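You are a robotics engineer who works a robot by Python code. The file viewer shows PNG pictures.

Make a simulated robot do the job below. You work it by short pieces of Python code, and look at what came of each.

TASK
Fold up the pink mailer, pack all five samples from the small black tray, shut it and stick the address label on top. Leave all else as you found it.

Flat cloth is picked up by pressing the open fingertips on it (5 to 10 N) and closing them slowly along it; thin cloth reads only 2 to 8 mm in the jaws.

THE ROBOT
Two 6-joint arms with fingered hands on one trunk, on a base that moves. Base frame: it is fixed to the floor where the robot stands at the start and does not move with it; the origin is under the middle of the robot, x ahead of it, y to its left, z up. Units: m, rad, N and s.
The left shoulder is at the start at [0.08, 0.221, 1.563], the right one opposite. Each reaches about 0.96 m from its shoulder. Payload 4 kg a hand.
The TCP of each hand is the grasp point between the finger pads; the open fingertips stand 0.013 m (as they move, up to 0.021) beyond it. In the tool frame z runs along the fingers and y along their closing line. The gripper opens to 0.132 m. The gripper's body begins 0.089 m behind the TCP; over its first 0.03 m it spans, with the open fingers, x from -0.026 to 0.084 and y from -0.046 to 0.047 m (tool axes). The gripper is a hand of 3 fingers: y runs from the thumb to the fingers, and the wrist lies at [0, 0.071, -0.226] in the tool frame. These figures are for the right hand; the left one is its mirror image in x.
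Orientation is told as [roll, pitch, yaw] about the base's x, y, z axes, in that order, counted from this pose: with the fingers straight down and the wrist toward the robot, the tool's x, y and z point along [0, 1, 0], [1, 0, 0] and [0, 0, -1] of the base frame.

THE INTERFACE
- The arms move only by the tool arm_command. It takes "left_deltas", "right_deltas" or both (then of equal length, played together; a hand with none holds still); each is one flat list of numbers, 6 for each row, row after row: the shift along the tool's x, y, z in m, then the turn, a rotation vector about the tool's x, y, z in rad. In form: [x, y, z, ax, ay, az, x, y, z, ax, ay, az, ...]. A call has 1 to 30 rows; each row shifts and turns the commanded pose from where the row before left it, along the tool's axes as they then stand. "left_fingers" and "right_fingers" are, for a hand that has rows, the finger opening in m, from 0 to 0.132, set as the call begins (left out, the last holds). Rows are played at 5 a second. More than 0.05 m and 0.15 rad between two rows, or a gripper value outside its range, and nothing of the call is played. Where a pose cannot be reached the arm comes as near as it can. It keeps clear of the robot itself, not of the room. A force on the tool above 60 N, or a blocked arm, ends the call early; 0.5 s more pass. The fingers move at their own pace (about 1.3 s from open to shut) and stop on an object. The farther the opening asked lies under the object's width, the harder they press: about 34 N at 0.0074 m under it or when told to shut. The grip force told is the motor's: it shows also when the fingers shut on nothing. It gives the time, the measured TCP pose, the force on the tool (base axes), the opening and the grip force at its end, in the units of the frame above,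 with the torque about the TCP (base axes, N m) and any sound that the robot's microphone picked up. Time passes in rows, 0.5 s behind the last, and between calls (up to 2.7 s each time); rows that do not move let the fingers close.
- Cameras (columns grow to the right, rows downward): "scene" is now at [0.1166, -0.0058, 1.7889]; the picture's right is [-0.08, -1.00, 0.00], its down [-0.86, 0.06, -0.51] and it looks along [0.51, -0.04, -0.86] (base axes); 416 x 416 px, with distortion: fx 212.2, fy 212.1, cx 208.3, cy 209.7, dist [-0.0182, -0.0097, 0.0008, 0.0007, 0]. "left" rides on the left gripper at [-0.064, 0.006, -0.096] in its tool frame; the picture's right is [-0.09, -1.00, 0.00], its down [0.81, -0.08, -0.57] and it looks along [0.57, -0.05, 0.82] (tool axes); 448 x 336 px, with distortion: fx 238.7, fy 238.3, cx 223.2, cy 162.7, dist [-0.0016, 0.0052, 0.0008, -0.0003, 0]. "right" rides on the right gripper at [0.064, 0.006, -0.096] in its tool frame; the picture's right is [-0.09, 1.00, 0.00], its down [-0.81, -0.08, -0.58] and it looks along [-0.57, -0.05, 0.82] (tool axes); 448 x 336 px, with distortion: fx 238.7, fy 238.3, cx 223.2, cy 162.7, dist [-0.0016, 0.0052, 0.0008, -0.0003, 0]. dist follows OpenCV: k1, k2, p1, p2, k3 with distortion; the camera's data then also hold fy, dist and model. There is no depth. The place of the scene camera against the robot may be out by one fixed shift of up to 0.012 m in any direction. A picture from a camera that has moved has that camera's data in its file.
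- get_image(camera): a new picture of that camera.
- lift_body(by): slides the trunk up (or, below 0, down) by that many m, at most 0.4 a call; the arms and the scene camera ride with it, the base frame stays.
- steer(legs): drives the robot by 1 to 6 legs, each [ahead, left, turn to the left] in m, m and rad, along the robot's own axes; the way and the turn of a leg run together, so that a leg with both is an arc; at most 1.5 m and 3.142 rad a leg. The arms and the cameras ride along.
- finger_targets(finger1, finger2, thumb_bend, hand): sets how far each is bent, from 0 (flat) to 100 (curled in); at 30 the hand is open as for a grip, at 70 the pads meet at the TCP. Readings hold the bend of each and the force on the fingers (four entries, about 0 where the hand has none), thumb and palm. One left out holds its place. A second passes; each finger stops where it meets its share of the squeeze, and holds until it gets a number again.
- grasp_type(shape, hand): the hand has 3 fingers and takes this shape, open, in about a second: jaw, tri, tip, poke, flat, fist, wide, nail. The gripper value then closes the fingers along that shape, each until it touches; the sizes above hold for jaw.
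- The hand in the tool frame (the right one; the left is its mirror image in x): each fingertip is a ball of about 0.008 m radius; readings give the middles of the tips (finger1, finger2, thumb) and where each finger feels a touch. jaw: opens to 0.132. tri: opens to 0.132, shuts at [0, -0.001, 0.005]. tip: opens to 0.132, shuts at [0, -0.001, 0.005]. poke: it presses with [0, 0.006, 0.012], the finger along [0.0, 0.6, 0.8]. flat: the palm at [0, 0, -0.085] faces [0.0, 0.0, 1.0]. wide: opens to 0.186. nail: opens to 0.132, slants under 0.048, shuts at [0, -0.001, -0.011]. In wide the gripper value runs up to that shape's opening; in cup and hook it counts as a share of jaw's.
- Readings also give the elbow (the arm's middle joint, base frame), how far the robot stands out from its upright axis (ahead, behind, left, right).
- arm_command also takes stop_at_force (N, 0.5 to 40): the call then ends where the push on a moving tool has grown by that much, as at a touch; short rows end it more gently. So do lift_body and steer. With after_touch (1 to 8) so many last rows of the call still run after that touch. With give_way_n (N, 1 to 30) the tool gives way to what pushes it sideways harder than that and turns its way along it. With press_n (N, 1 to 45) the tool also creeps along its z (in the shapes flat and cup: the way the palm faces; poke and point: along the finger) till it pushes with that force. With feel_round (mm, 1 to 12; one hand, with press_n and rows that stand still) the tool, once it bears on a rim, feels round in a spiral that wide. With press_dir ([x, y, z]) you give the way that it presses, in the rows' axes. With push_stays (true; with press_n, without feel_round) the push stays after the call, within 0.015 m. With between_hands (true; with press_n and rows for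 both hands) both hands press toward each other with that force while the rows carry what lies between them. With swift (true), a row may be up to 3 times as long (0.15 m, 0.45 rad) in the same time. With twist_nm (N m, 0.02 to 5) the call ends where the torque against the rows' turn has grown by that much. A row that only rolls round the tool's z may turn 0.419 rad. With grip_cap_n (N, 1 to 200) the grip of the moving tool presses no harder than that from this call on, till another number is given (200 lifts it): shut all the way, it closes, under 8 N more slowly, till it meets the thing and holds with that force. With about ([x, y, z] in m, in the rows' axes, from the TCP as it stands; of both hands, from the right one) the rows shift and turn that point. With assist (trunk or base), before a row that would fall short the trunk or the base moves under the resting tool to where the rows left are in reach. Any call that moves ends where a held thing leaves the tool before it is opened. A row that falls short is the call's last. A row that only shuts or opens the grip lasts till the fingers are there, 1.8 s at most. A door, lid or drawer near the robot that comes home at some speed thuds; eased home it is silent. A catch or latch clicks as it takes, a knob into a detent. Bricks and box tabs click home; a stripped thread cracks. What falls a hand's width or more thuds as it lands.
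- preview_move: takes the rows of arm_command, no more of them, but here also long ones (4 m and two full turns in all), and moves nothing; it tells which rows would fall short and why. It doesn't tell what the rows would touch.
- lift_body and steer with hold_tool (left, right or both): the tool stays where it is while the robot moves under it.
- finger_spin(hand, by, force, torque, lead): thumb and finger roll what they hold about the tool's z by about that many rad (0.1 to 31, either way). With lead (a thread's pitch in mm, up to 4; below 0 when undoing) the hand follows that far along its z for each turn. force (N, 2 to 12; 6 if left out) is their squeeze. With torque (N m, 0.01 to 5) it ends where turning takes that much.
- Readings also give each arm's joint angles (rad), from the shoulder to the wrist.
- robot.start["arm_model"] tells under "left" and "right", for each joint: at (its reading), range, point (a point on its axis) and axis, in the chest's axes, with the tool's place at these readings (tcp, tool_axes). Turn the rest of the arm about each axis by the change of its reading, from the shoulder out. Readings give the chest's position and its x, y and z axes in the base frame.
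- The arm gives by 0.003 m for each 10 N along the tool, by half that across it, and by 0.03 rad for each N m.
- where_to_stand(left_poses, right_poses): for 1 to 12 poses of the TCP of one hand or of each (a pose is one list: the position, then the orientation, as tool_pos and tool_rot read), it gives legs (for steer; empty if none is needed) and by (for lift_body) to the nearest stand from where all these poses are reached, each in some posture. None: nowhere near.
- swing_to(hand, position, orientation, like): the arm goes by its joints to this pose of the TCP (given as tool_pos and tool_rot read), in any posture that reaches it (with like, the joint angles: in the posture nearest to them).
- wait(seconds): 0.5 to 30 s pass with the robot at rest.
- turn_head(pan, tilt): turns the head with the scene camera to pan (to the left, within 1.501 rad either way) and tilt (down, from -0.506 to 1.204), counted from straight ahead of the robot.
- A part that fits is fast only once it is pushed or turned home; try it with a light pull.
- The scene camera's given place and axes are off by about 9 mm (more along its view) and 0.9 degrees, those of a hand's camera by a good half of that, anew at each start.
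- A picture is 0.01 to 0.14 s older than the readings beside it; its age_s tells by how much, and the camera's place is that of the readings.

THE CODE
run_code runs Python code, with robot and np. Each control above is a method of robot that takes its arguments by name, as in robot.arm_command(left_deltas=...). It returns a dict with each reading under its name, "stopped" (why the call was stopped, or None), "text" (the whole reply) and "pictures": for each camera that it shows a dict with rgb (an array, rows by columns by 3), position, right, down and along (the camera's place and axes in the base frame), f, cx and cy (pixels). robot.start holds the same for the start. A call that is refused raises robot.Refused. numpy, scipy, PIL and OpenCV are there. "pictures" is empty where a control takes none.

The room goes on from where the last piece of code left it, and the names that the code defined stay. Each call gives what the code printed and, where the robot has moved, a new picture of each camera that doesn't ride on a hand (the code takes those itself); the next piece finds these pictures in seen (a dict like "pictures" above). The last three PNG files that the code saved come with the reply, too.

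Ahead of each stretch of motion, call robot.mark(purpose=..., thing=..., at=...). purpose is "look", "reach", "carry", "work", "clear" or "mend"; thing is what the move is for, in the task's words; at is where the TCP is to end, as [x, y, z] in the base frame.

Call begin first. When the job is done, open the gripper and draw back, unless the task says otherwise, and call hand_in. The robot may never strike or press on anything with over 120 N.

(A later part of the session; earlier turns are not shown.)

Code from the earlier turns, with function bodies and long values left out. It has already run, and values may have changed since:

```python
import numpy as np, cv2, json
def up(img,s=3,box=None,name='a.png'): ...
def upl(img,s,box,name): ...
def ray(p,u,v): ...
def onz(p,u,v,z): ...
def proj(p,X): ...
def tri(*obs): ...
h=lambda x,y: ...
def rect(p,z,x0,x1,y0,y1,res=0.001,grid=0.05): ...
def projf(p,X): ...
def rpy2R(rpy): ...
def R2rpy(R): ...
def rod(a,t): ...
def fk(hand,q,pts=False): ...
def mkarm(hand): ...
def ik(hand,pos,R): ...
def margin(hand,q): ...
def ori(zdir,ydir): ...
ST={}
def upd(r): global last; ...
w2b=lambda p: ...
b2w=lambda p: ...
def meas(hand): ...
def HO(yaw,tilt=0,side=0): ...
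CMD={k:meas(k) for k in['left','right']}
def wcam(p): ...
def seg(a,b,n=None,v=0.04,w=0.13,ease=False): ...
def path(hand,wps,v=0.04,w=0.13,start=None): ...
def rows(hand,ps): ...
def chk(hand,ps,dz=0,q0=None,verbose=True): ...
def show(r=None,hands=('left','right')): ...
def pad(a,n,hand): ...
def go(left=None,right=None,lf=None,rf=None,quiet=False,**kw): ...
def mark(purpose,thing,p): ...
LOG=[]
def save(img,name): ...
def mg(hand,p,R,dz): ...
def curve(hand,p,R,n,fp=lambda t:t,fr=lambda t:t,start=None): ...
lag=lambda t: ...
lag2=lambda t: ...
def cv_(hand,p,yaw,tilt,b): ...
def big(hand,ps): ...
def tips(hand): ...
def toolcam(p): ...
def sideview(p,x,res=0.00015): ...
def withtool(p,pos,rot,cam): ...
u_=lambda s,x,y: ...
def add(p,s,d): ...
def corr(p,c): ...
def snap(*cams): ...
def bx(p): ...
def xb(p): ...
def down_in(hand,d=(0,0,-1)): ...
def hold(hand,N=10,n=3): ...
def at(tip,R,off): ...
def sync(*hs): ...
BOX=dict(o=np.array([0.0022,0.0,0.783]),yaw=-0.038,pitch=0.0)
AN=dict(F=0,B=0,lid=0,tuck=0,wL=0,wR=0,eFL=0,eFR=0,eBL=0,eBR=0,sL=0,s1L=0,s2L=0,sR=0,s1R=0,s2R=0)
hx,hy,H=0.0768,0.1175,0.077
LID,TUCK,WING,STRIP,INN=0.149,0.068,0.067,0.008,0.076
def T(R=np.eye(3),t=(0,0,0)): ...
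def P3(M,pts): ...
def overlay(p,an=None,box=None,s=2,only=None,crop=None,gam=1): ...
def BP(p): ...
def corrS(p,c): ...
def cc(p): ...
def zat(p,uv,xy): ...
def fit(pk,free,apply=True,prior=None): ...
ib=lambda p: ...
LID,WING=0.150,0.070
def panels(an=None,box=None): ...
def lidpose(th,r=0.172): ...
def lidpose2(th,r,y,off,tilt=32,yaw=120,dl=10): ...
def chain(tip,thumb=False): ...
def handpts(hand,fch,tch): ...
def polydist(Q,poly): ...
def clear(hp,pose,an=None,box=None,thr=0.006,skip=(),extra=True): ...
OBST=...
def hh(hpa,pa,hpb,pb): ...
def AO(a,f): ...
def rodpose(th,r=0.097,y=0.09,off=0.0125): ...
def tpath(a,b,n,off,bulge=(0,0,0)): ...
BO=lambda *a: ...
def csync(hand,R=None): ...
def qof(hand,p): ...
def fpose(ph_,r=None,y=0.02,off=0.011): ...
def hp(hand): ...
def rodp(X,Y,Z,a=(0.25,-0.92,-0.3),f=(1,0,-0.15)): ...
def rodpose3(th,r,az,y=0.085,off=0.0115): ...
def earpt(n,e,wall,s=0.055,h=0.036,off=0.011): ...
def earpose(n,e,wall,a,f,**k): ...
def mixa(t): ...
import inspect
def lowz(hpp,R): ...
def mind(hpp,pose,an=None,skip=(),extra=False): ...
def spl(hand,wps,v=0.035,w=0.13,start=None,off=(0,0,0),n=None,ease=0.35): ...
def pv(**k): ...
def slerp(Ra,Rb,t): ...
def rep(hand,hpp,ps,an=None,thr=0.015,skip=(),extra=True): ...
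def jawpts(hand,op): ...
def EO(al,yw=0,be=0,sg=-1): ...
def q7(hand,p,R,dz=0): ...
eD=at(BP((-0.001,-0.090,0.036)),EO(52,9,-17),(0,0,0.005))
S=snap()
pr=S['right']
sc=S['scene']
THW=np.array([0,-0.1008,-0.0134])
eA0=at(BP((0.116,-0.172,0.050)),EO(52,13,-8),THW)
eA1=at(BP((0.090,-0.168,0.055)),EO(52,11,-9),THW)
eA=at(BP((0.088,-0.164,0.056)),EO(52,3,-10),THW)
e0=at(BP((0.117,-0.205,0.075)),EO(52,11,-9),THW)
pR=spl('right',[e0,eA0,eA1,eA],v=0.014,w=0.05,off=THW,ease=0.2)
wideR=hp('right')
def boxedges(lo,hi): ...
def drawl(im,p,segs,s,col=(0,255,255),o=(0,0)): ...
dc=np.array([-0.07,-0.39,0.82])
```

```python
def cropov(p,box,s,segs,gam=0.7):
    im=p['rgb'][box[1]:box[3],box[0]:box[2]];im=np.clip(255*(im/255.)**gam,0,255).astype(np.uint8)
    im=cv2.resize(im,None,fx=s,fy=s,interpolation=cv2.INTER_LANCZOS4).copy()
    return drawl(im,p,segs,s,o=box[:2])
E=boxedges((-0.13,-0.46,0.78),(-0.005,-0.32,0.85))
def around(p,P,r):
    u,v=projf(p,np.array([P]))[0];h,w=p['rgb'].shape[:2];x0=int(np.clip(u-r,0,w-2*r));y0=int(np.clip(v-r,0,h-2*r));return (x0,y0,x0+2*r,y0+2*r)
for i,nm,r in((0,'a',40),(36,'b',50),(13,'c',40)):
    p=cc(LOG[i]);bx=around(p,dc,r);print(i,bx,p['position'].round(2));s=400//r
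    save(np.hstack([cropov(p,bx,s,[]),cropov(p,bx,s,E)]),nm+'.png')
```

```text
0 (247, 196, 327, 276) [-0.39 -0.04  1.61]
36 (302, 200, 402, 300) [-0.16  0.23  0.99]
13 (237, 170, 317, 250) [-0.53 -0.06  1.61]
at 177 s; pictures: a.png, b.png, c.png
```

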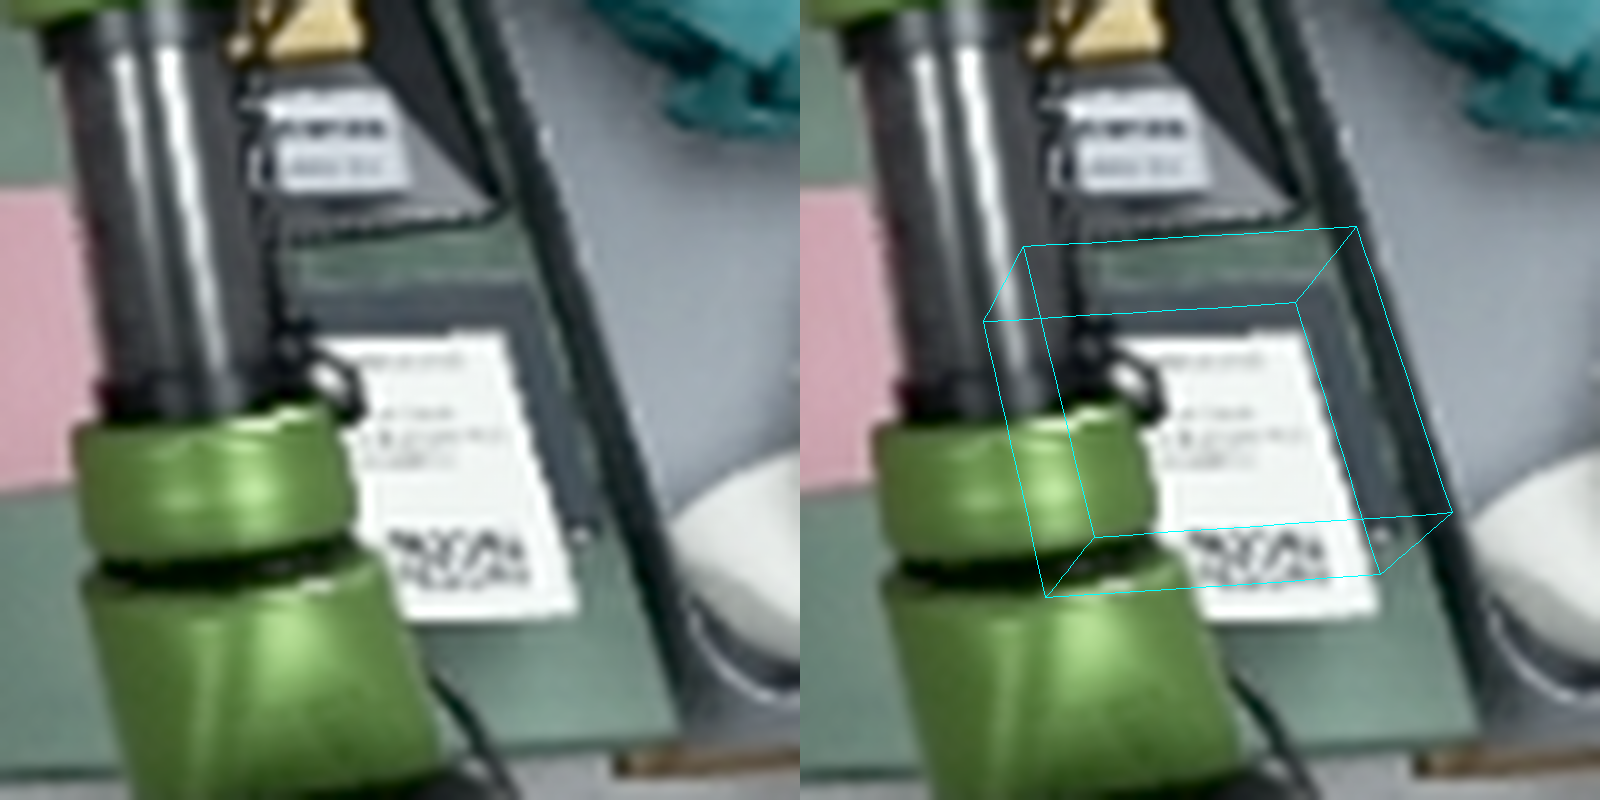

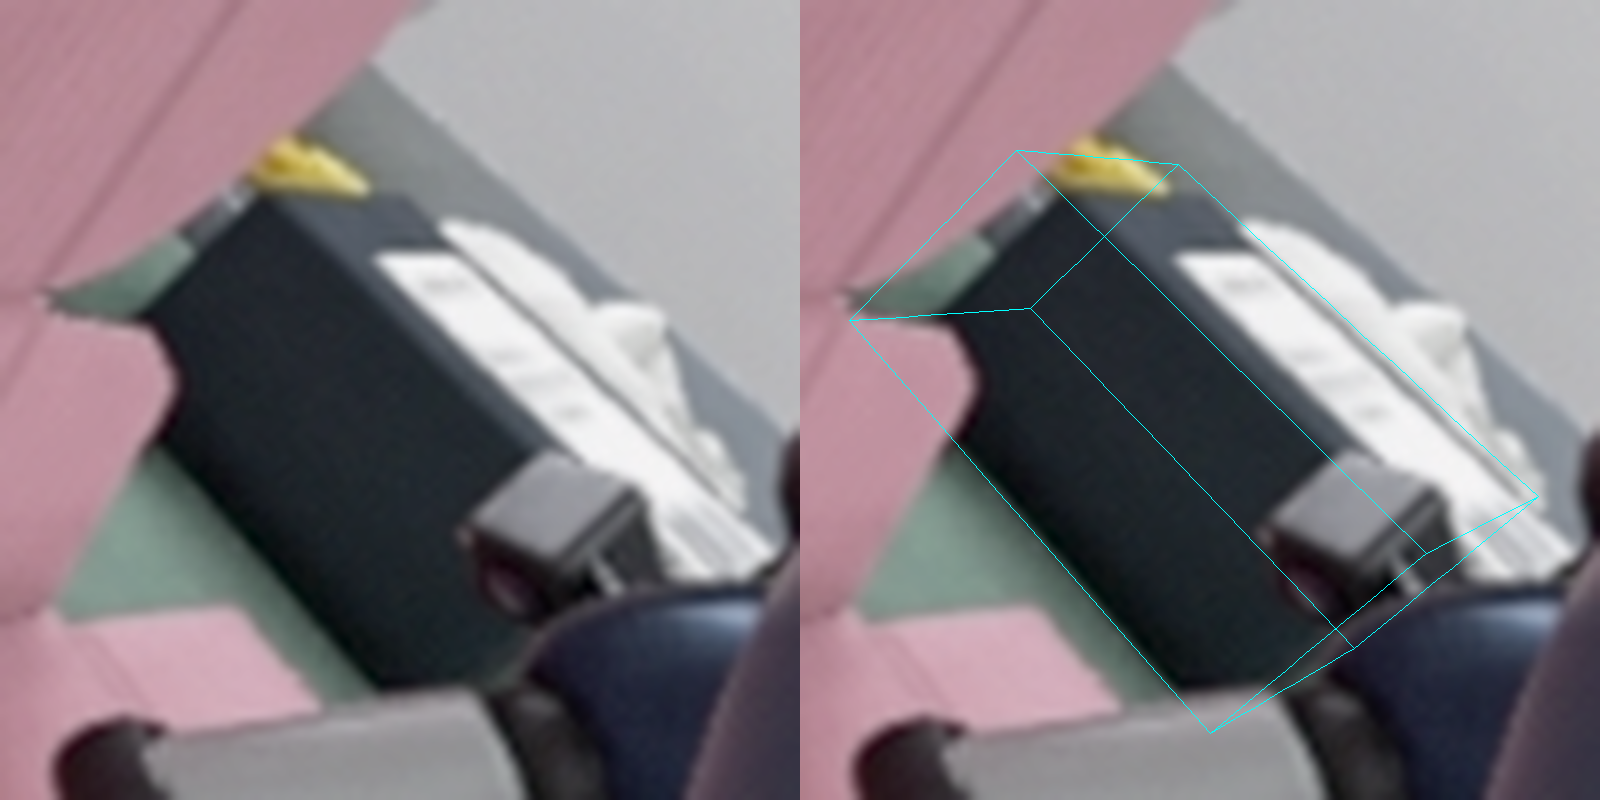

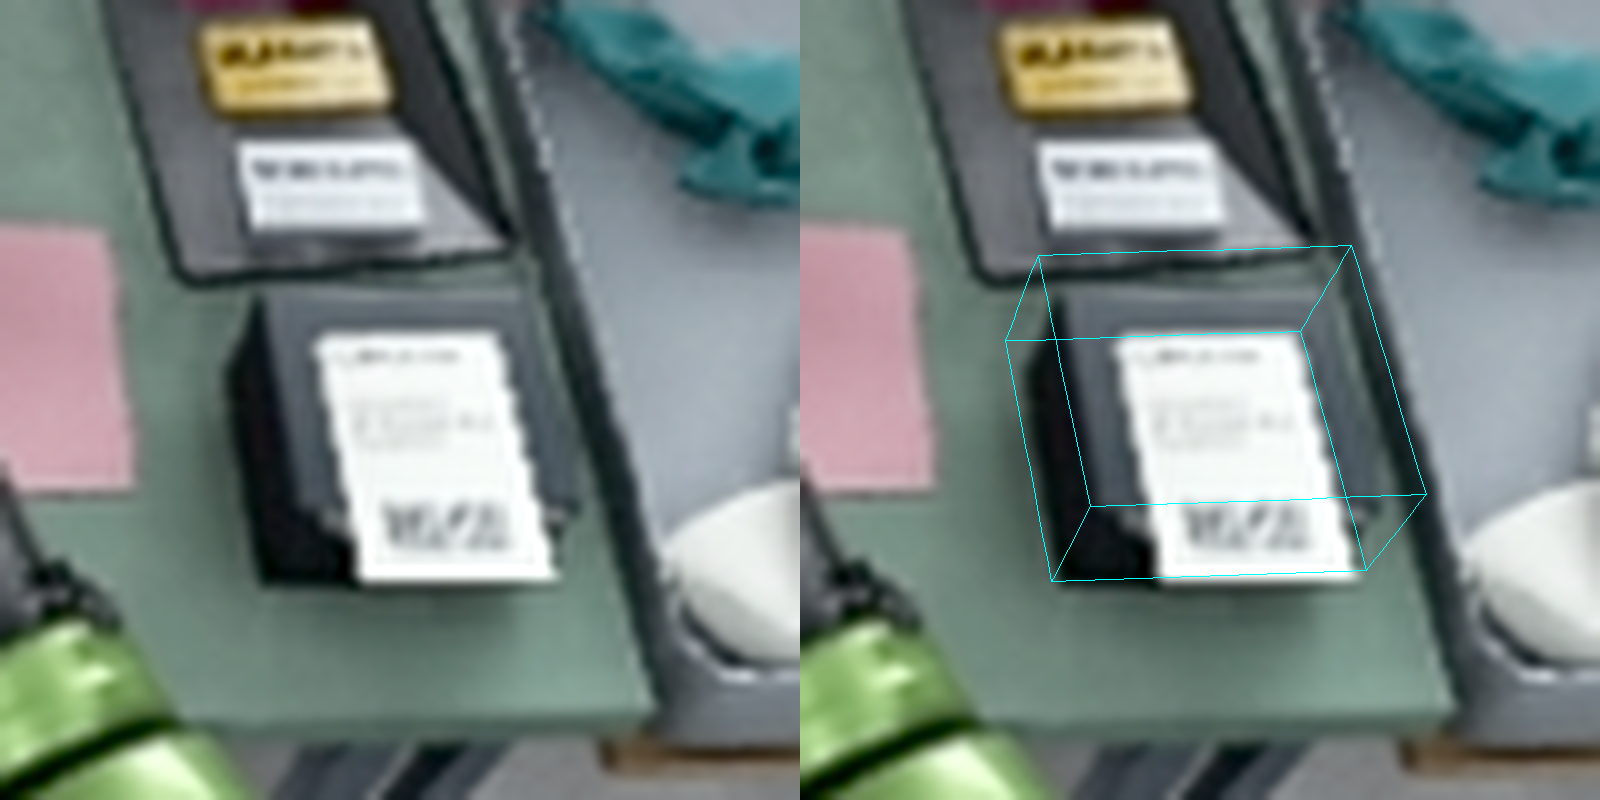

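```python
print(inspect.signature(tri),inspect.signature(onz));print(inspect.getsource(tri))
pc_,pb_=cc(LOG[13]),cc(LOG[36])
U=lambda s,o,x,y:tuple(np.array(u_(s,x,y))+np.array(o))
def tr2(*obs):
    A=np.zeros((3,3));b=np.zeros(3);L=[]
    for p,uv in obs:
        d=np.array(ray(p,*uv),float).ravel();d/=np.linalg.norm(d);M=np.eye(3)-np.outer(d,d);A+=M;b+=M@p['position'];L.append((M,p['position']))
    x=np.linalg.solve(A,b);return x.round(4),[round(float(np.linalg.norm(M@(x-c)))*1000,1) for M,c in L]
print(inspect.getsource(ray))
print(tr2((pc_,U(10,(237,170),262,298)),(pb_,U(8,(302,200),262,192))))
print(tr2((pc_,U(10,(237,170),316,340)),(pb_,U(8,(302,200),375,258))))
print(tr2((pc_,U(10,(237,170),497,333)),(pb_,U(8,(302,200),462,255))))
for x,y in((358,582),(558,578),(300,520),(578,510),(520,288)):print(onz(pc_,*U(10,(237,170),x,y),0.85))
print(onz(pc_,*U(10,(237,170),262,585),0.78))
```

```text
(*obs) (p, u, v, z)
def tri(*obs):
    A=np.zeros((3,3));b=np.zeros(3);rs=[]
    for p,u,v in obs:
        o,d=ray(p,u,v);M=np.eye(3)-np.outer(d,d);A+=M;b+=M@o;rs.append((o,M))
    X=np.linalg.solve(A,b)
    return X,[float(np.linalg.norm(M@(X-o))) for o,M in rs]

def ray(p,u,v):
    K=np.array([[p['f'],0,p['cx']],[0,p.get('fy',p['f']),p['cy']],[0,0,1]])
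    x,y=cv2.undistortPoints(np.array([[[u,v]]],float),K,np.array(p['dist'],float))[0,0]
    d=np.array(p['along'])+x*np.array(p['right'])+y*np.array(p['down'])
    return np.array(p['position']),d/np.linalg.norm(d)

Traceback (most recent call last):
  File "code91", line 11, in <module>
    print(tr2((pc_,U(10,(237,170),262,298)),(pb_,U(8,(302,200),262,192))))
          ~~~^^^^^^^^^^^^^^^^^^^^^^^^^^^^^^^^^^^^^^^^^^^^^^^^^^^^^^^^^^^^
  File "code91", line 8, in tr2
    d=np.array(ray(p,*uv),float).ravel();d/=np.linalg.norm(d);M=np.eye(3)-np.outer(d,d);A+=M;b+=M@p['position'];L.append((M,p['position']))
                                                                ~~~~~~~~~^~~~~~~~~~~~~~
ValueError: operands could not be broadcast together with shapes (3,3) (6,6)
at 177 s; pictures: none, as the robot has not moved
```

```python
np.set_printoptions(suppress=True,precision=4)
print(tri((pc_,*U(10,(237,170),262,298)),(pb_,*U(8,(302,200),262,192))))
print(tri((pc_,*U(10,(237,170),316,340)),(pb_,*U(8,(302,200),375,258))))
print(tri((pc_,*U(10,(237,170),497,333)),(pb_,*U(8,(302,200),462,255))))
for x,y in((358,582),(558,578),(300,520),(578,510),(520,288)):print(onz(pc_,*U(10,(237,170),x,y),0.85))
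print(onz(pc_,*U(10,(237,170),262,585),0.78))
```

```text
(array([-0.0217, -0.3282,  0.8468]), [0.0034772789429840453, 0.003477278942984082])
(array([-0.0481, -0.3459,  0.8516]), [0.002751802274226151, 0.0027518022742261824])
(array([-0.0484, -0.4243,  0.8527]), [0.0026089502456742232, 0.0026089502456741916])
[-0.1652 -0.3413  0.85  ]
[-0.1668 -0.4224  0.85  ]
[-0.1364 -0.3231  0.85  ]
[-0.1365 -0.4383  0.85  ]
[-0.027  -0.4406  0.85  ]
[-0.1318 -0.3244  0.78  ]
at 177 s; pictures: none, as the robot has not moved
```

```python
OBST[:]=[o for o in OBST if o[0] not in('disp','label')]+[('disp',(-0.136,-0.442,0.78),(-0.022,-0.323,0.85)),('label',(-0.167,-0.425,0.848),(-0.047,-0.341,0.854))]
print(clear(wideR,meas('right'),thr=0.03))
q1=at(BP((0.088,-0.190,0.096)),EO(52,4,-10),THW)
q2=at(BP((0.090,-0.163,0.092)),EO(52,4,-11),THW)
q3=at(BP((0.122,-0.160,0.086)),EO(52,4,-11),THW)
q4=at(BP((0.120,-0.160,0.061)),EO(52,4,-9.5),THW)
pR=spl('right',[q1,q2,q3,q4],v=0.014,w=0.05,off=THW,ease=0.2)
for i,p in enumerate(pR):
    print(i,ib(p[0]+p[1]@THW).round(3),ib(p[0]+p[1]@np.array([0.012,0.101,-0.012])).round(3),ib(p[0]+p[1]@np.array([-0.012,0.101,-0.012])).round(3),clear(wideR,p,thr=0.02))
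chk('right',pR);print(pv(right=pR))
```

```text
['disp/cam 26', 'label/cam -4']
0 [ 0.088 -0.206  0.096] [-0.108 -0.226  0.051] [-0.113 -0.211  0.069] ['label/cam -1']
1 [ 0.088 -0.194  0.096] [-0.108 -0.214  0.051] [-0.112 -0.199  0.069] ['eFR/f2d 16', 'label/cam 7']
2 [ 0.088 -0.18   0.095] [-0.107 -0.2    0.049] [-0.112 -0.185  0.068] ['eFR/f1d 8', 'label/cam 20']
3 [ 0.089 -0.165  0.093] [-0.106 -0.185  0.045] [-0.111 -0.171  0.064] ['eFR/f1d -4', 'eBR/thd 17', 'wR/thd 17']
4 [ 0.096 -0.162  0.091] [-0.099 -0.182  0.042] [-0.104 -0.167  0.061] ['eFR/f1d -9', 'eBR/thd 13', 'wR/thd 10']
5 [ 0.114 -0.16   0.089] [-0.081 -0.18   0.04 ] [-0.086 -0.166  0.059] ['eFR/f1d -3', 'eBR/thd 14', 'wR/thd 5']
6 [ 0.122 -0.16   0.085] [-0.073 -0.18   0.037] [-0.078 -0.165  0.055] ['eFR/f1d 4', 'eBR/thm 13', 'wR/thd 9', 'disp/cam 19']
7 [ 0.122 -0.16   0.075] [-0.074 -0.18   0.029] [-0.079 -0.165  0.048] ['eFR/f1d 1', 'eBR/thm 4', 'wR/thd 16', 'disp/cam 19']
8 [ 0.12  -0.16   0.061] [-0.076 -0.18   0.018] [-0.081 -0.166  0.036] ['eFR/f1d -4', 'eBR/thm -6', 'sR/f1d 9', 's1R/f1d 16', 'disp/cam 20']
right n 9 min margin 0.01 at 3 max step 0.06 q end [ 0.18  0.07  0.    1.62  1.05 -1.02  2.94]
{'right': 'ok'}
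at 177 s; pictures: scene
```

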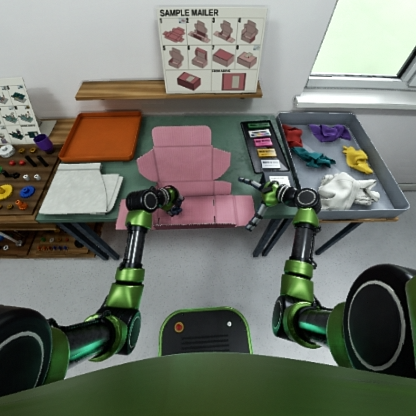

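```python
q1=at(BP((0.086,-0.190,0.096)),EO(52,5,-11),THW)
q2=at(BP((0.089,-0.164,0.089)),EO(52,5.5,-12),THW)
q3=at(BP((0.121,-0.161,0.083)),EO(52,5.5,-11.5),THW)
q4=at(BP((0.120,-0.159,0.061)),EO(52,5,-9.5),THW)
pR=spl('right',[q1,q2,q3,q4],v=0.012,w=0.05,off=THW,ease=0.2)
rep('right',wideR,pR,thr=0.012)
mark('reach','right ears of the pink mailer',q4[0])
go(right=pR)
S=snap()
save(overlay(S['scene'],s=5,crop=(100,95,310,300)),'a.png')
save(overlay(S['right'],s=2),'b.png')
```

```text
0 [-0.012 -0.204  0.07 ] ['label/cam -2']
1 [-0.012 -0.195  0.069] ['label/cam 3']
2 [-0.012 -0.184  0.068] ['label/cam 12']
3 [-0.011 -0.17   0.064] ['eFR/f2d 3']
4 [-0.008 -0.163  0.06 ] ['eFR/f2d -5']
5 [ 0.003 -0.161  0.058] ['eFR/f2d -7', 'eBR/thd 9', 'wR/thd 9']
6 [ 0.018 -0.16   0.057] ['eFR/f2d -2', 'eBR/thd 12', 'wR/thd 8']
7 [ 0.023 -0.159  0.054] ['eFR/f1d 3', 'eBR/thm 10', 'wR/thd 11']
8 [ 0.023 -0.158  0.047] ['eFR/f1d -0', 'eBR/thm 2']
9 [ 0.021 -0.157  0.036] ['eFR/f1d -4', 'eBR/thm -6', 'sR/f1d 9']
right n 10 min margin 0.05 at 0 max step 0.05 q end [ 0.18  0.08  0.    1.6   1.06 -1.04  2.93]
left W [-0.1617  0.0375  0.792 ] err [ 0.9 -0.7 -2.7] 0.004 F [ 1.1 -3.4 17.2] open 0.0002 grip 34.1 ff [0.0, 0.0, 0.0, 0.0, 0.0, 0.0]
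right W [-0.1458 -0.158   0.8199] err [-0.2  1.1  1.2] 0.010 F [-0.7 -1.9  0.3] open 0.1845 grip 0.1 ff [0.1, 1.2, 0.0, 0.1, 0.0, 0.1]
  > right joints allow a turn about the tool's z of: [0.0, -1.745]
t 179.9
at 180 s; pictures: scene, a.png, b.png
```

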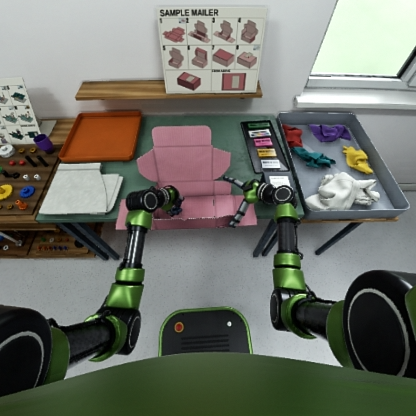

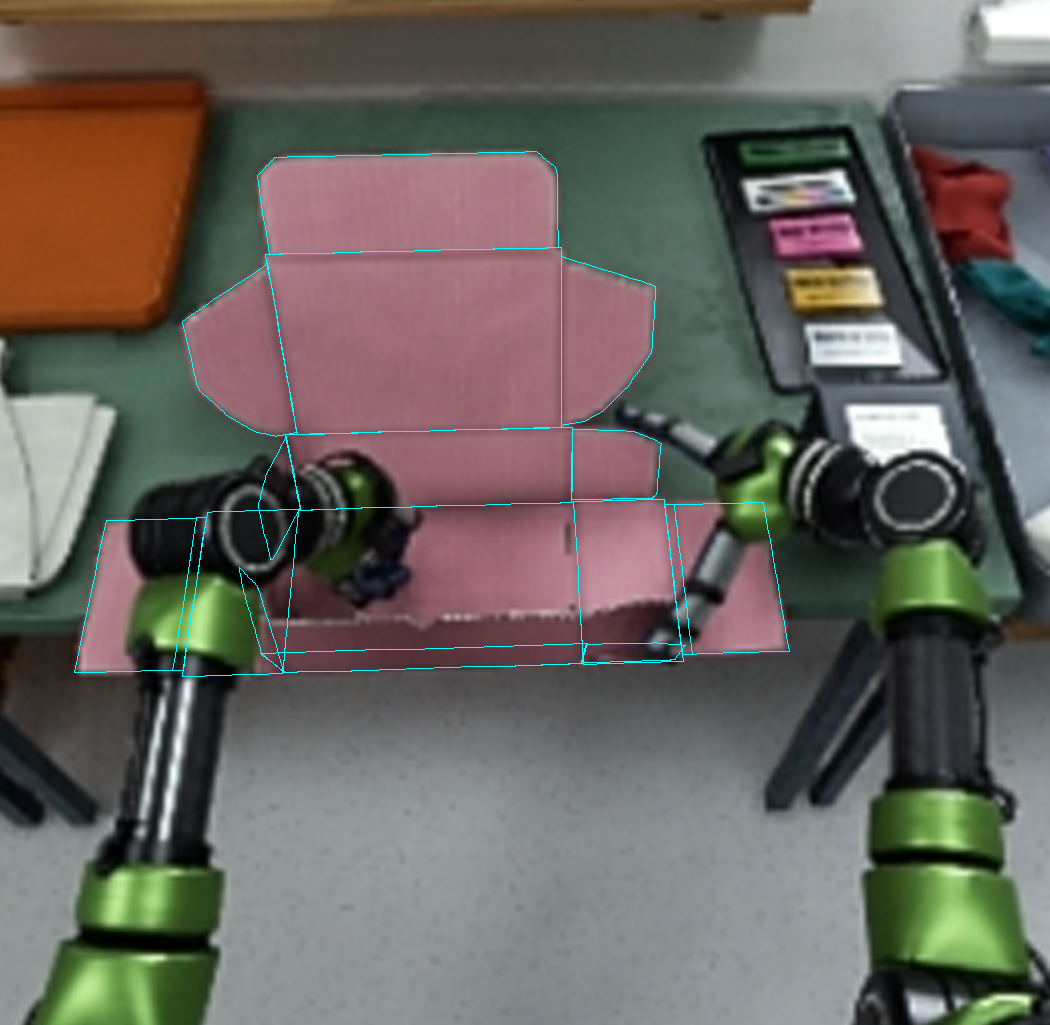

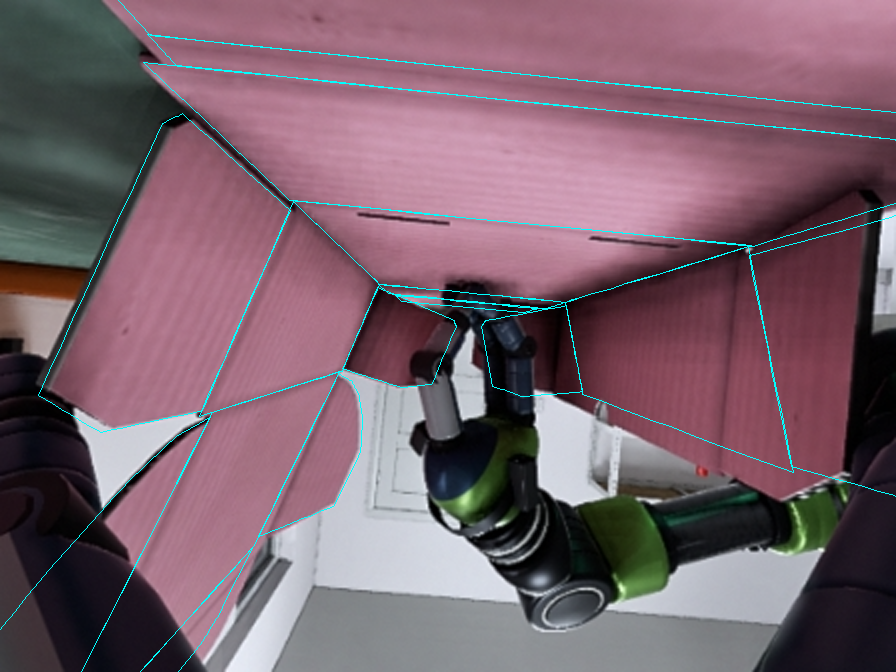

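```python
eB=at(BP((-0.003,-0.137,0.038)),EO(52,7,-13),(0,0,0.005))
pR=path('right',[(eB[0],eB[1],6)])+[eB]*3
mark('work','right ears of the pink mailer',eD[0])
go(right=pR,rf=0.04)
print(ST['right_fingertips'])
S=snap()
AN.update(eBR=65,eFR=65,F=90,B=88,lid=0)
save(overlay(S['scene'],s=5,crop=(100,95,310,300)),'a.png')
save(overlay(S['right'],s=2),'b.png')
```

```text
left W [-0.1617  0.0375  0.792 ] err [ 0.9 -0.7 -2.7] 0.004 F [ 0.8 -2.1 17.4] open 0.0002 grip 34.0 ff [0.0, 0.0, 0.1, 0.0, 0.0, 0.0]
right W [-0.17   -0.1431  0.8257] err [ 0.1 -0.1  2.2] 0.003 F [ 1.9 -1.6  1.9] open 0.1542 grip 11.8 ff [1.0, 0.0, 0.1, 0.0, 3.0, 0.1]
  > right joints allow a turn about the tool's z of: [0.0, -1.745]
t 182.3
[[0.0123, 0.0793, 0.0013], [-0.0116, 0.0868, -0.0044], [0.0002, -0.0807, -0.0001]]
at 182 s; pictures: scene, a.png, b.png
```

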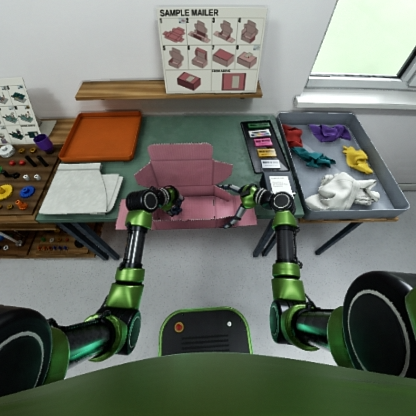

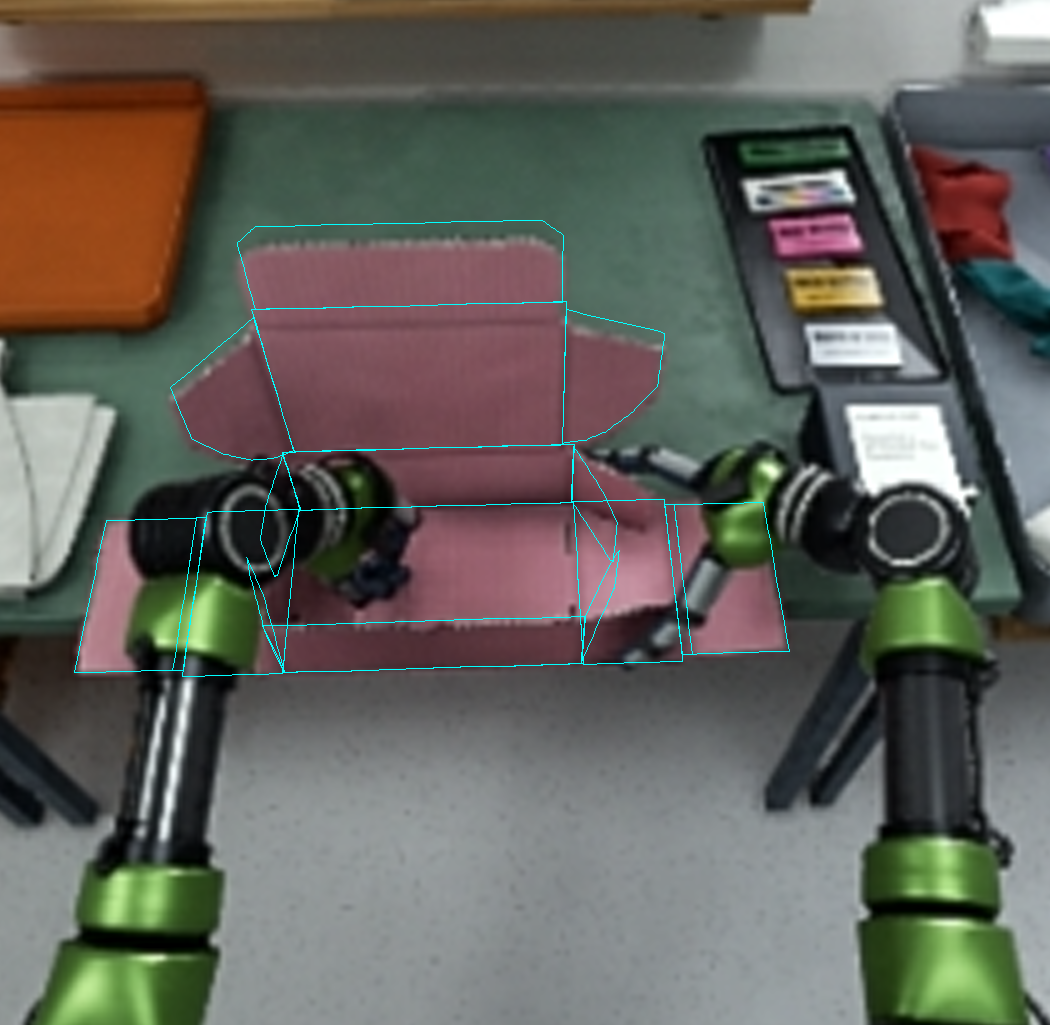

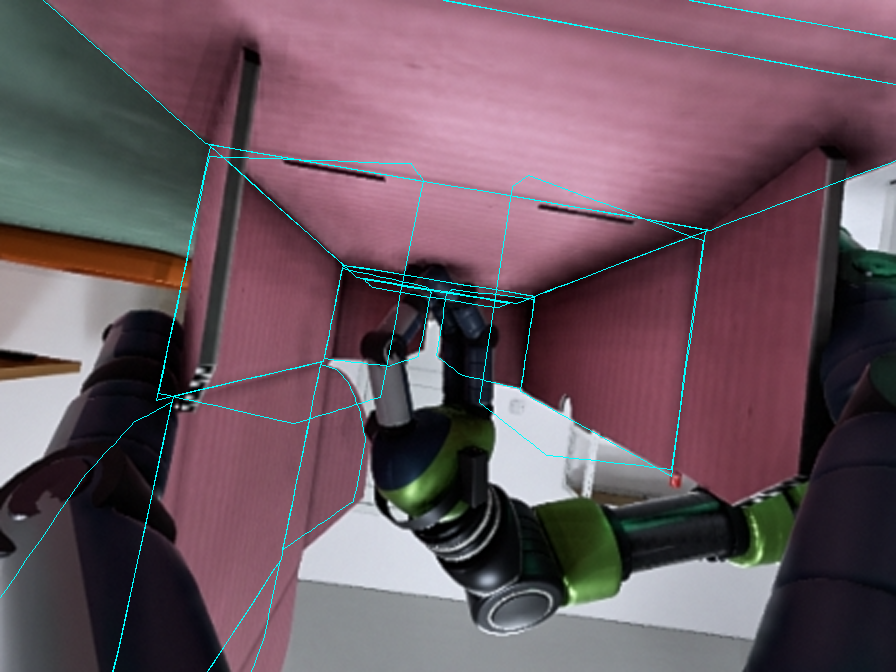

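```python
go(right=[eB]*8,rf=0.04)
print(ST['right_fingertips'],ST['right_finger bends'] if 'right_finger bends' in ST else [k for k in ST if 'right' in k])
S=snap()
save(overlay(S['scene'],s=5,crop=(100,95,310,300)),'a.png')
save(overlay(S['right'],s=2),'b.png')
```

```text
left W [-0.1616  0.0376  0.792 ] err [ 1.  -0.6 -2.7] 0.004 F [ 0.7 -2.2 17.6] open 0.0002 grip 33.8 ff [0.1, 0.1, 0.0, 0.1, 0.0, 0.1]
right W [-0.1711 -0.1425  0.8233] err [-1.   0.5 -0.2] 0.002 F [-0.8 -2.5 -1.3] open 0.0879 grip 4.7 ff [0.7, 1.2, 0.0, 0.0, 1.6, 0.0]
  > right joints allow a turn about the tool's z of: [0.0, -1.745]
t 185.8
[[0.0117, 0.0514, 0.0066], [-0.0114, 0.0593, 0.0058], [-0.0006, -0.048, 0.0051]] ['right_tool_pos', 'right_tool_rot', 'right_contact_force', 'right_wrist_torque', 'right_opening', 'right_grip_force', 'right_shape', 'right_bend', 'right_finger forces', 'right_fingertips', 'right_joint angles', 'right_elbow', "right joints allow a turn about the tool's z of", 'stopped in row 9 (right hand)', 'right_mean force', 'right_still pressing with', 'stopped in row 4 (right hand)', 'right_touch']
at 186 s; pictures: scene, a.png, b.png
```

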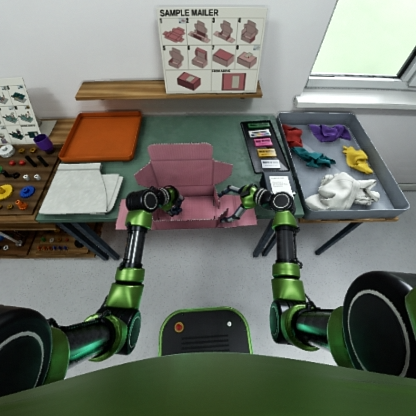

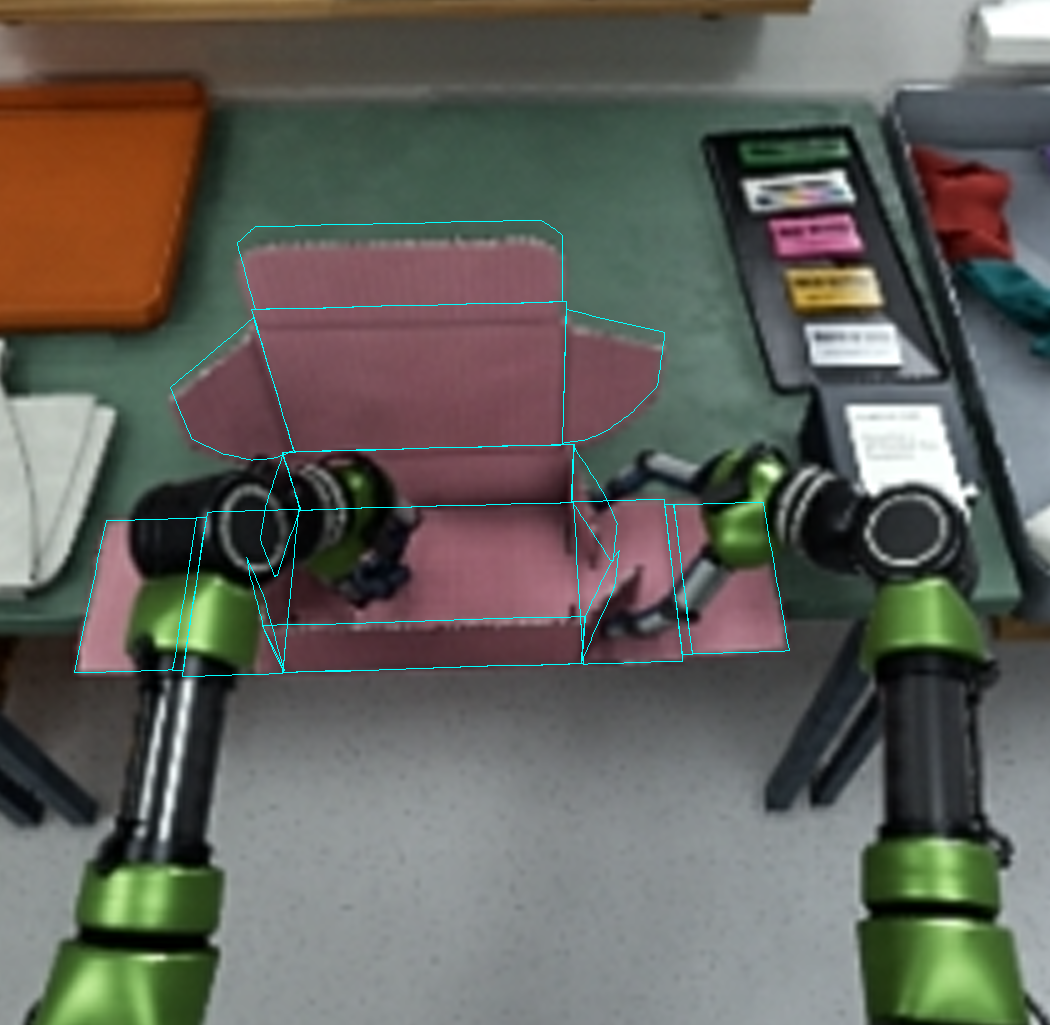

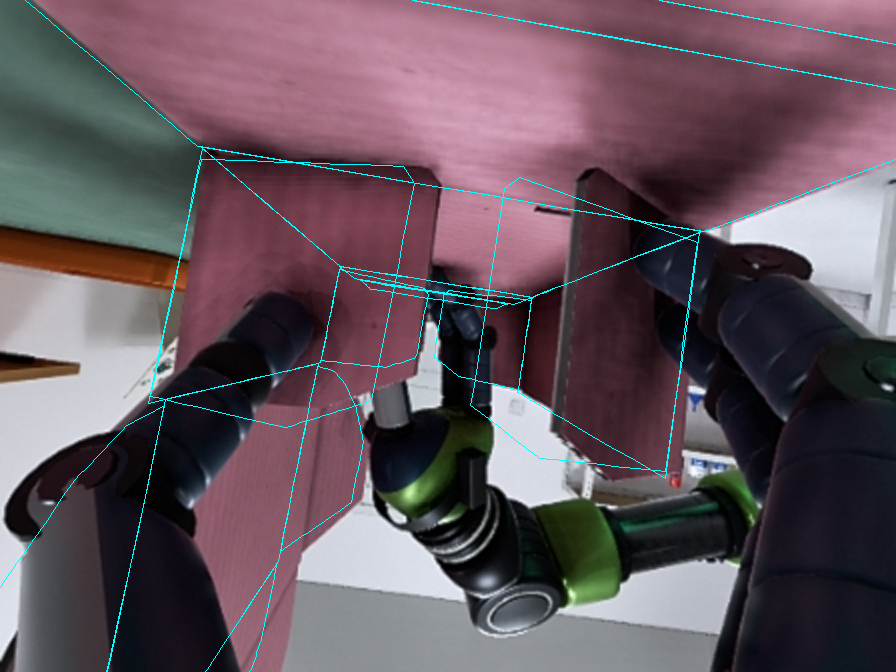

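```python
eD=at(BP((-0.001,-0.088,0.036)),EO(52,8,-17),(0,0,0.005))
ts=np.arange(1,19)/18;ts=ts**1.6
pR=[(eB[0]+(eD[0]-eB[0])*t,slerp(eB[1],eD[1],t)) for t in ts]
chk('right',pR)
go(right=pR)
print(ST['right_fingertips'])
S=snap()
AN.update(eBR=132,eFR=132,F=88,B=90,lid=0)
save(overlay(S['scene'],s=5,crop=(100,95,310,300)),'a.png')
save(overlay(S['right'],s=2),'b.png')
```

```text
right n 18 min margin 0.13 at 0 max step 0.02 q end [ 0.04 -0.01  0.    1.68  1.14 -0.89  2.82]
left W [-0.1617  0.0377  0.792 ] err [ 1.  -0.5 -2.7] 0.004 F [ 0.8 -2.4 16.8] open 0.0002 grip 34.0 ff [0.0, 0.0, 0.0, 0.0, 0.0, 0.0]
right W [-0.1691 -0.0943  0.8213] err [-1.2 -0.3 -0.1] 0.006 F [ 0.7 -1.  -0.4] open 0.0403 grip 1.6 ff [0.1, 0.7, 0.0, 0.0, 0.6, 0.0]
  > right joints allow a turn about the tool's z of: [0.0, -1.92]
t 191.7
[[0.0108, 0.0264, 0.0055], [-0.012, 0.0308, 0.0055], [0.0001, -0.0285, 0.0043]]
at 192 s; pictures: scene, a.png, b.png
```

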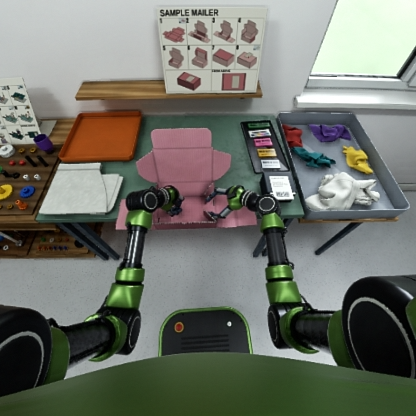

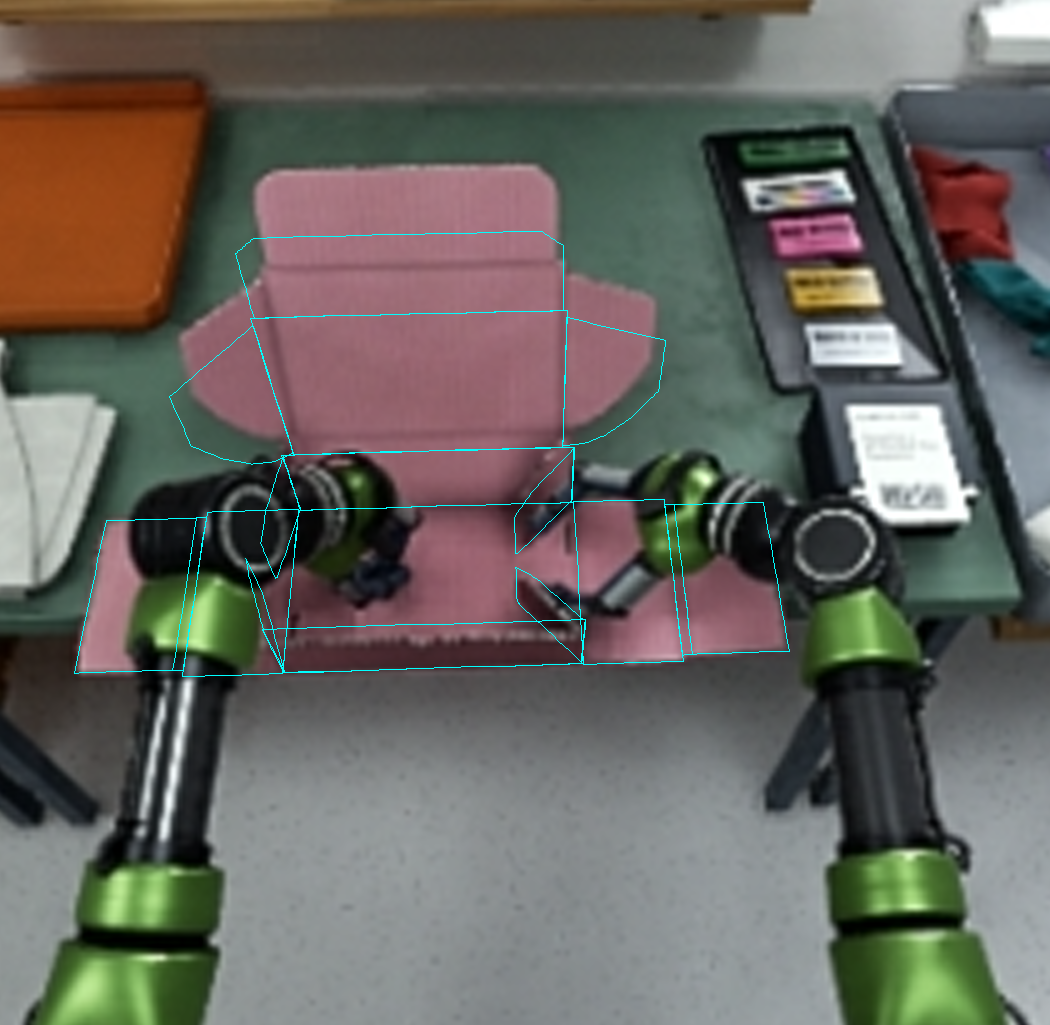

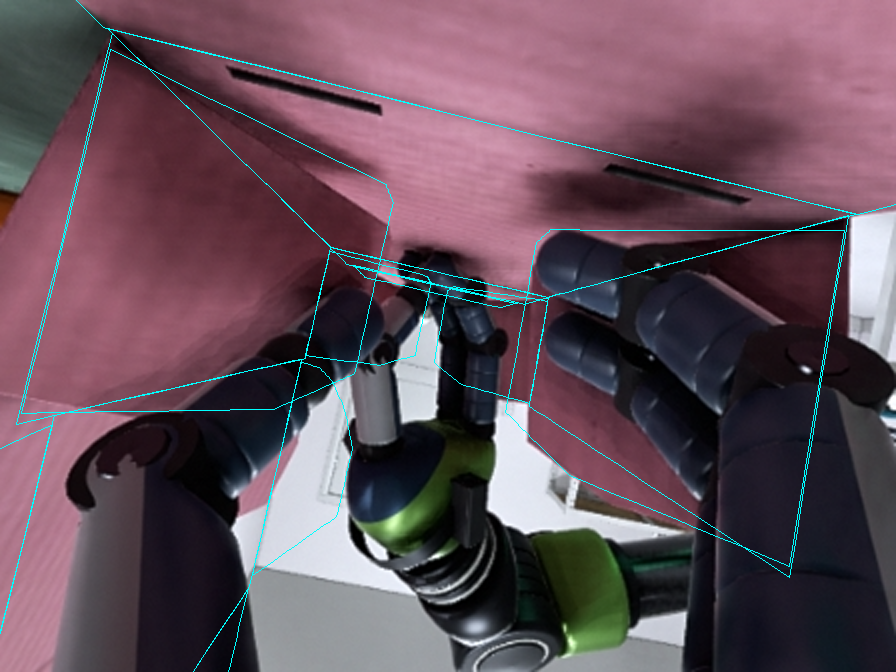

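```python
pr=S['right'];sc=S['scene']
fit([(pr,2,'eBR',(0.073,0.005),(392,228)),(pr,2,'B',(H,-0.116),(0,392)),
     (pr,2,'eFR',(0.073,-0.060),(527,441)),(pr,2,'eFR',(0.05,-0.072),(578,476)),
     (sc,5,'F',(H,0.116),(583,636),(100,95)),(sc,5,'eFR',(0.073,-0.06),(520,588),(100,95)),
     (sc,5,'lid',(LID,-0.1065),(560,262),(100,95)),(sc,5,'lid',(LID,0.1065),(266,268),(100,95))],['F','B','eBR','eFR','lid'])
save(overlay(S['right'],s=2),'b.png')
tp=meas('right');print([ib(tp[0]+tp[1]@np.array(t)).round(3) for t in ST['right_fingertips']],clear(hp('right'),tp,thr=0.01))
```

```text
{'F': 85.7, 'B': 87.4, 'eBR': 131.9, 'eFR': 137.7, 'lid': -19.3} res [ -0.1 -12.3  -1.6  13.8  -1.2 -10.9   3.9   1.7   0.5  -2.6  -2.2  -2.6
   0.5  -0.3  -0.7  -0.1]
[array([-0.024, -0.098,  0.02 ]), array([-0.035, -0.085,  0.036]), array([ 0.025, -0.085,  0.044])] ['eFR/f2d 5', 'eBR/thd 3']
at 192 s; pictures: b.png
```

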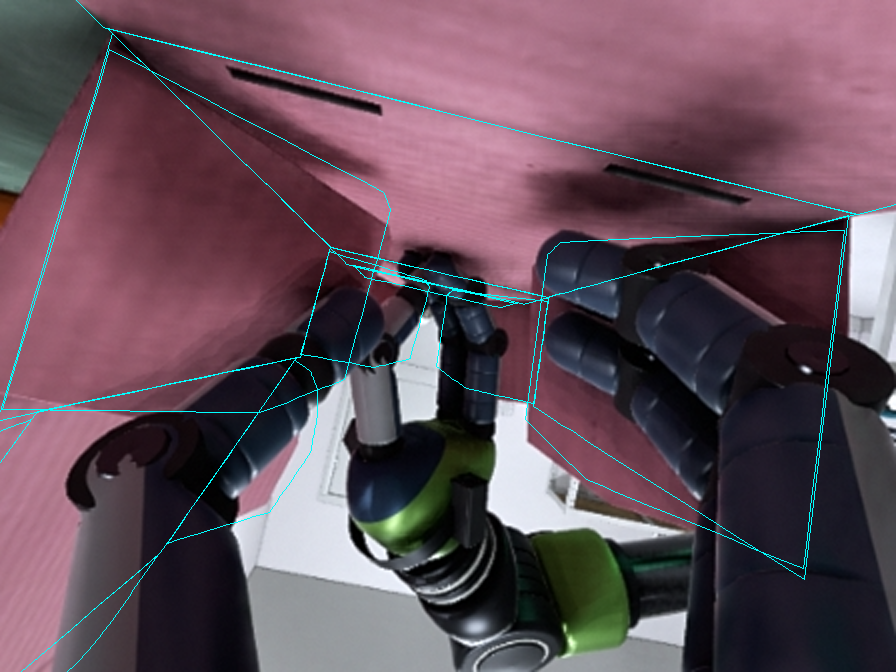

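```python
AN.update(lid=-2)
fit([(pr,2,'eBR',(0.073,0.005),(392,228)),
     (pr,2,'eFR',(0.073,-0.060),(527,441)),(pr,2,'eFR',(0.05,-0.072),(578,476)),
     (sc,5,'F',(H,0.116),(583,636),(100,95)),(sc,5,'eFR',(0.073,-0.06),(520,588),(100,95)),
     (sc,5,'lid',(LID,-0.1065),(560,262),(100,95)),(sc,5,'lid',(LID,0.1065),(266,268),(100,95))],['F','B','eBR','eFR'])
for e in(120,125,130,135):print(e,clear(hp('right'),tp,dict(eBR=e,eFR=e),thr=0.015,skip=('base','sR'),extra=False))
save(overlay(S['right'],s=2),'b.png')
```

```text
{'F': 85.7, 'B': 78.9, 'eBR': 127.1, 'eFR': 137.7} res [ -0.1   0.7  -1.2 -10.9   3.9   1.7   0.5  -2.6  -2.2  -2.6   0.7   0.6
  -1.4   0.9]
120 ['eFR/f2d -9', 'eBR/thd -7']
125 ['eFR/f2d -8', 'eBR/thd -1']
130 ['eFR/f2d -3', 'eBR/thd 5']
135 ['eFR/f2d 2', 'eBR/thd 10']
at 192 s; pictures: b.png
```

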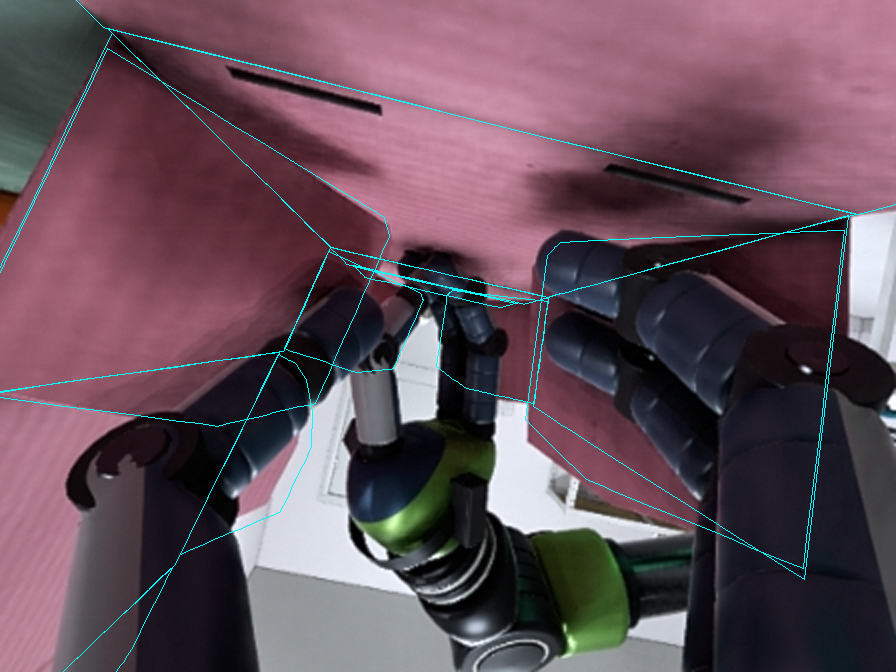

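```python
eE=(eD[0]+np.array([0.002,0.006,0]),eD[1])
go(right=path('right',[(eE[0],eE[1],3)]))
upd(robot.wait(seconds=10));show()
print(ST['right_fingertips'])
AN.update(F=75,B=73,lid=-3,eBR=80,eFR=80)
```

```text
left W [-0.1617  0.0377  0.792 ] err [ 1.  -0.5 -2.7] 0.004 F [ 0.1 -2.5 17.7] open 0.0002 grip 33.8 ff [0.1, 0.1, 0.1, 0.0, 0.0, 0.0]
right W [-0.1666 -0.088   0.8215] err [-0.7  0.1  0.1] 0.004 F [ 0.3 -0.1  0.3] open 0.0401 grip 1.3 ff [0.0, 0.7, 0.0, 0.0, 0.6, 0.0]
  > right joints allow a turn about the tool's z of: [0.0, -1.92]
t 192.7
left W [-0.1617  0.0377  0.792 ] err [ 1.  -0.5 -2.7] 0.004 F [ 0.9 -3.2 17.8] open 0.0002 grip 33.6 ff [0.0, 0.0, 0.1, 0.0, 0.1, 0.0]
right W [-0.1665 -0.0879  0.8215] err [-0.6  0.1  0.1] 0.005 F [ 0.4 -0.4  0.9] open 0.04 grip 0.9 ff [0.0, 0.4, 0.0, 0.0, 0.6, 0.1]
t 202.7
[[0.0108, 0.0264, 0.0055], [-0.012, 0.0308, 0.0055], [0.0003, -0.0266, 0.0042]]
at 203 s; pictures: scene
```

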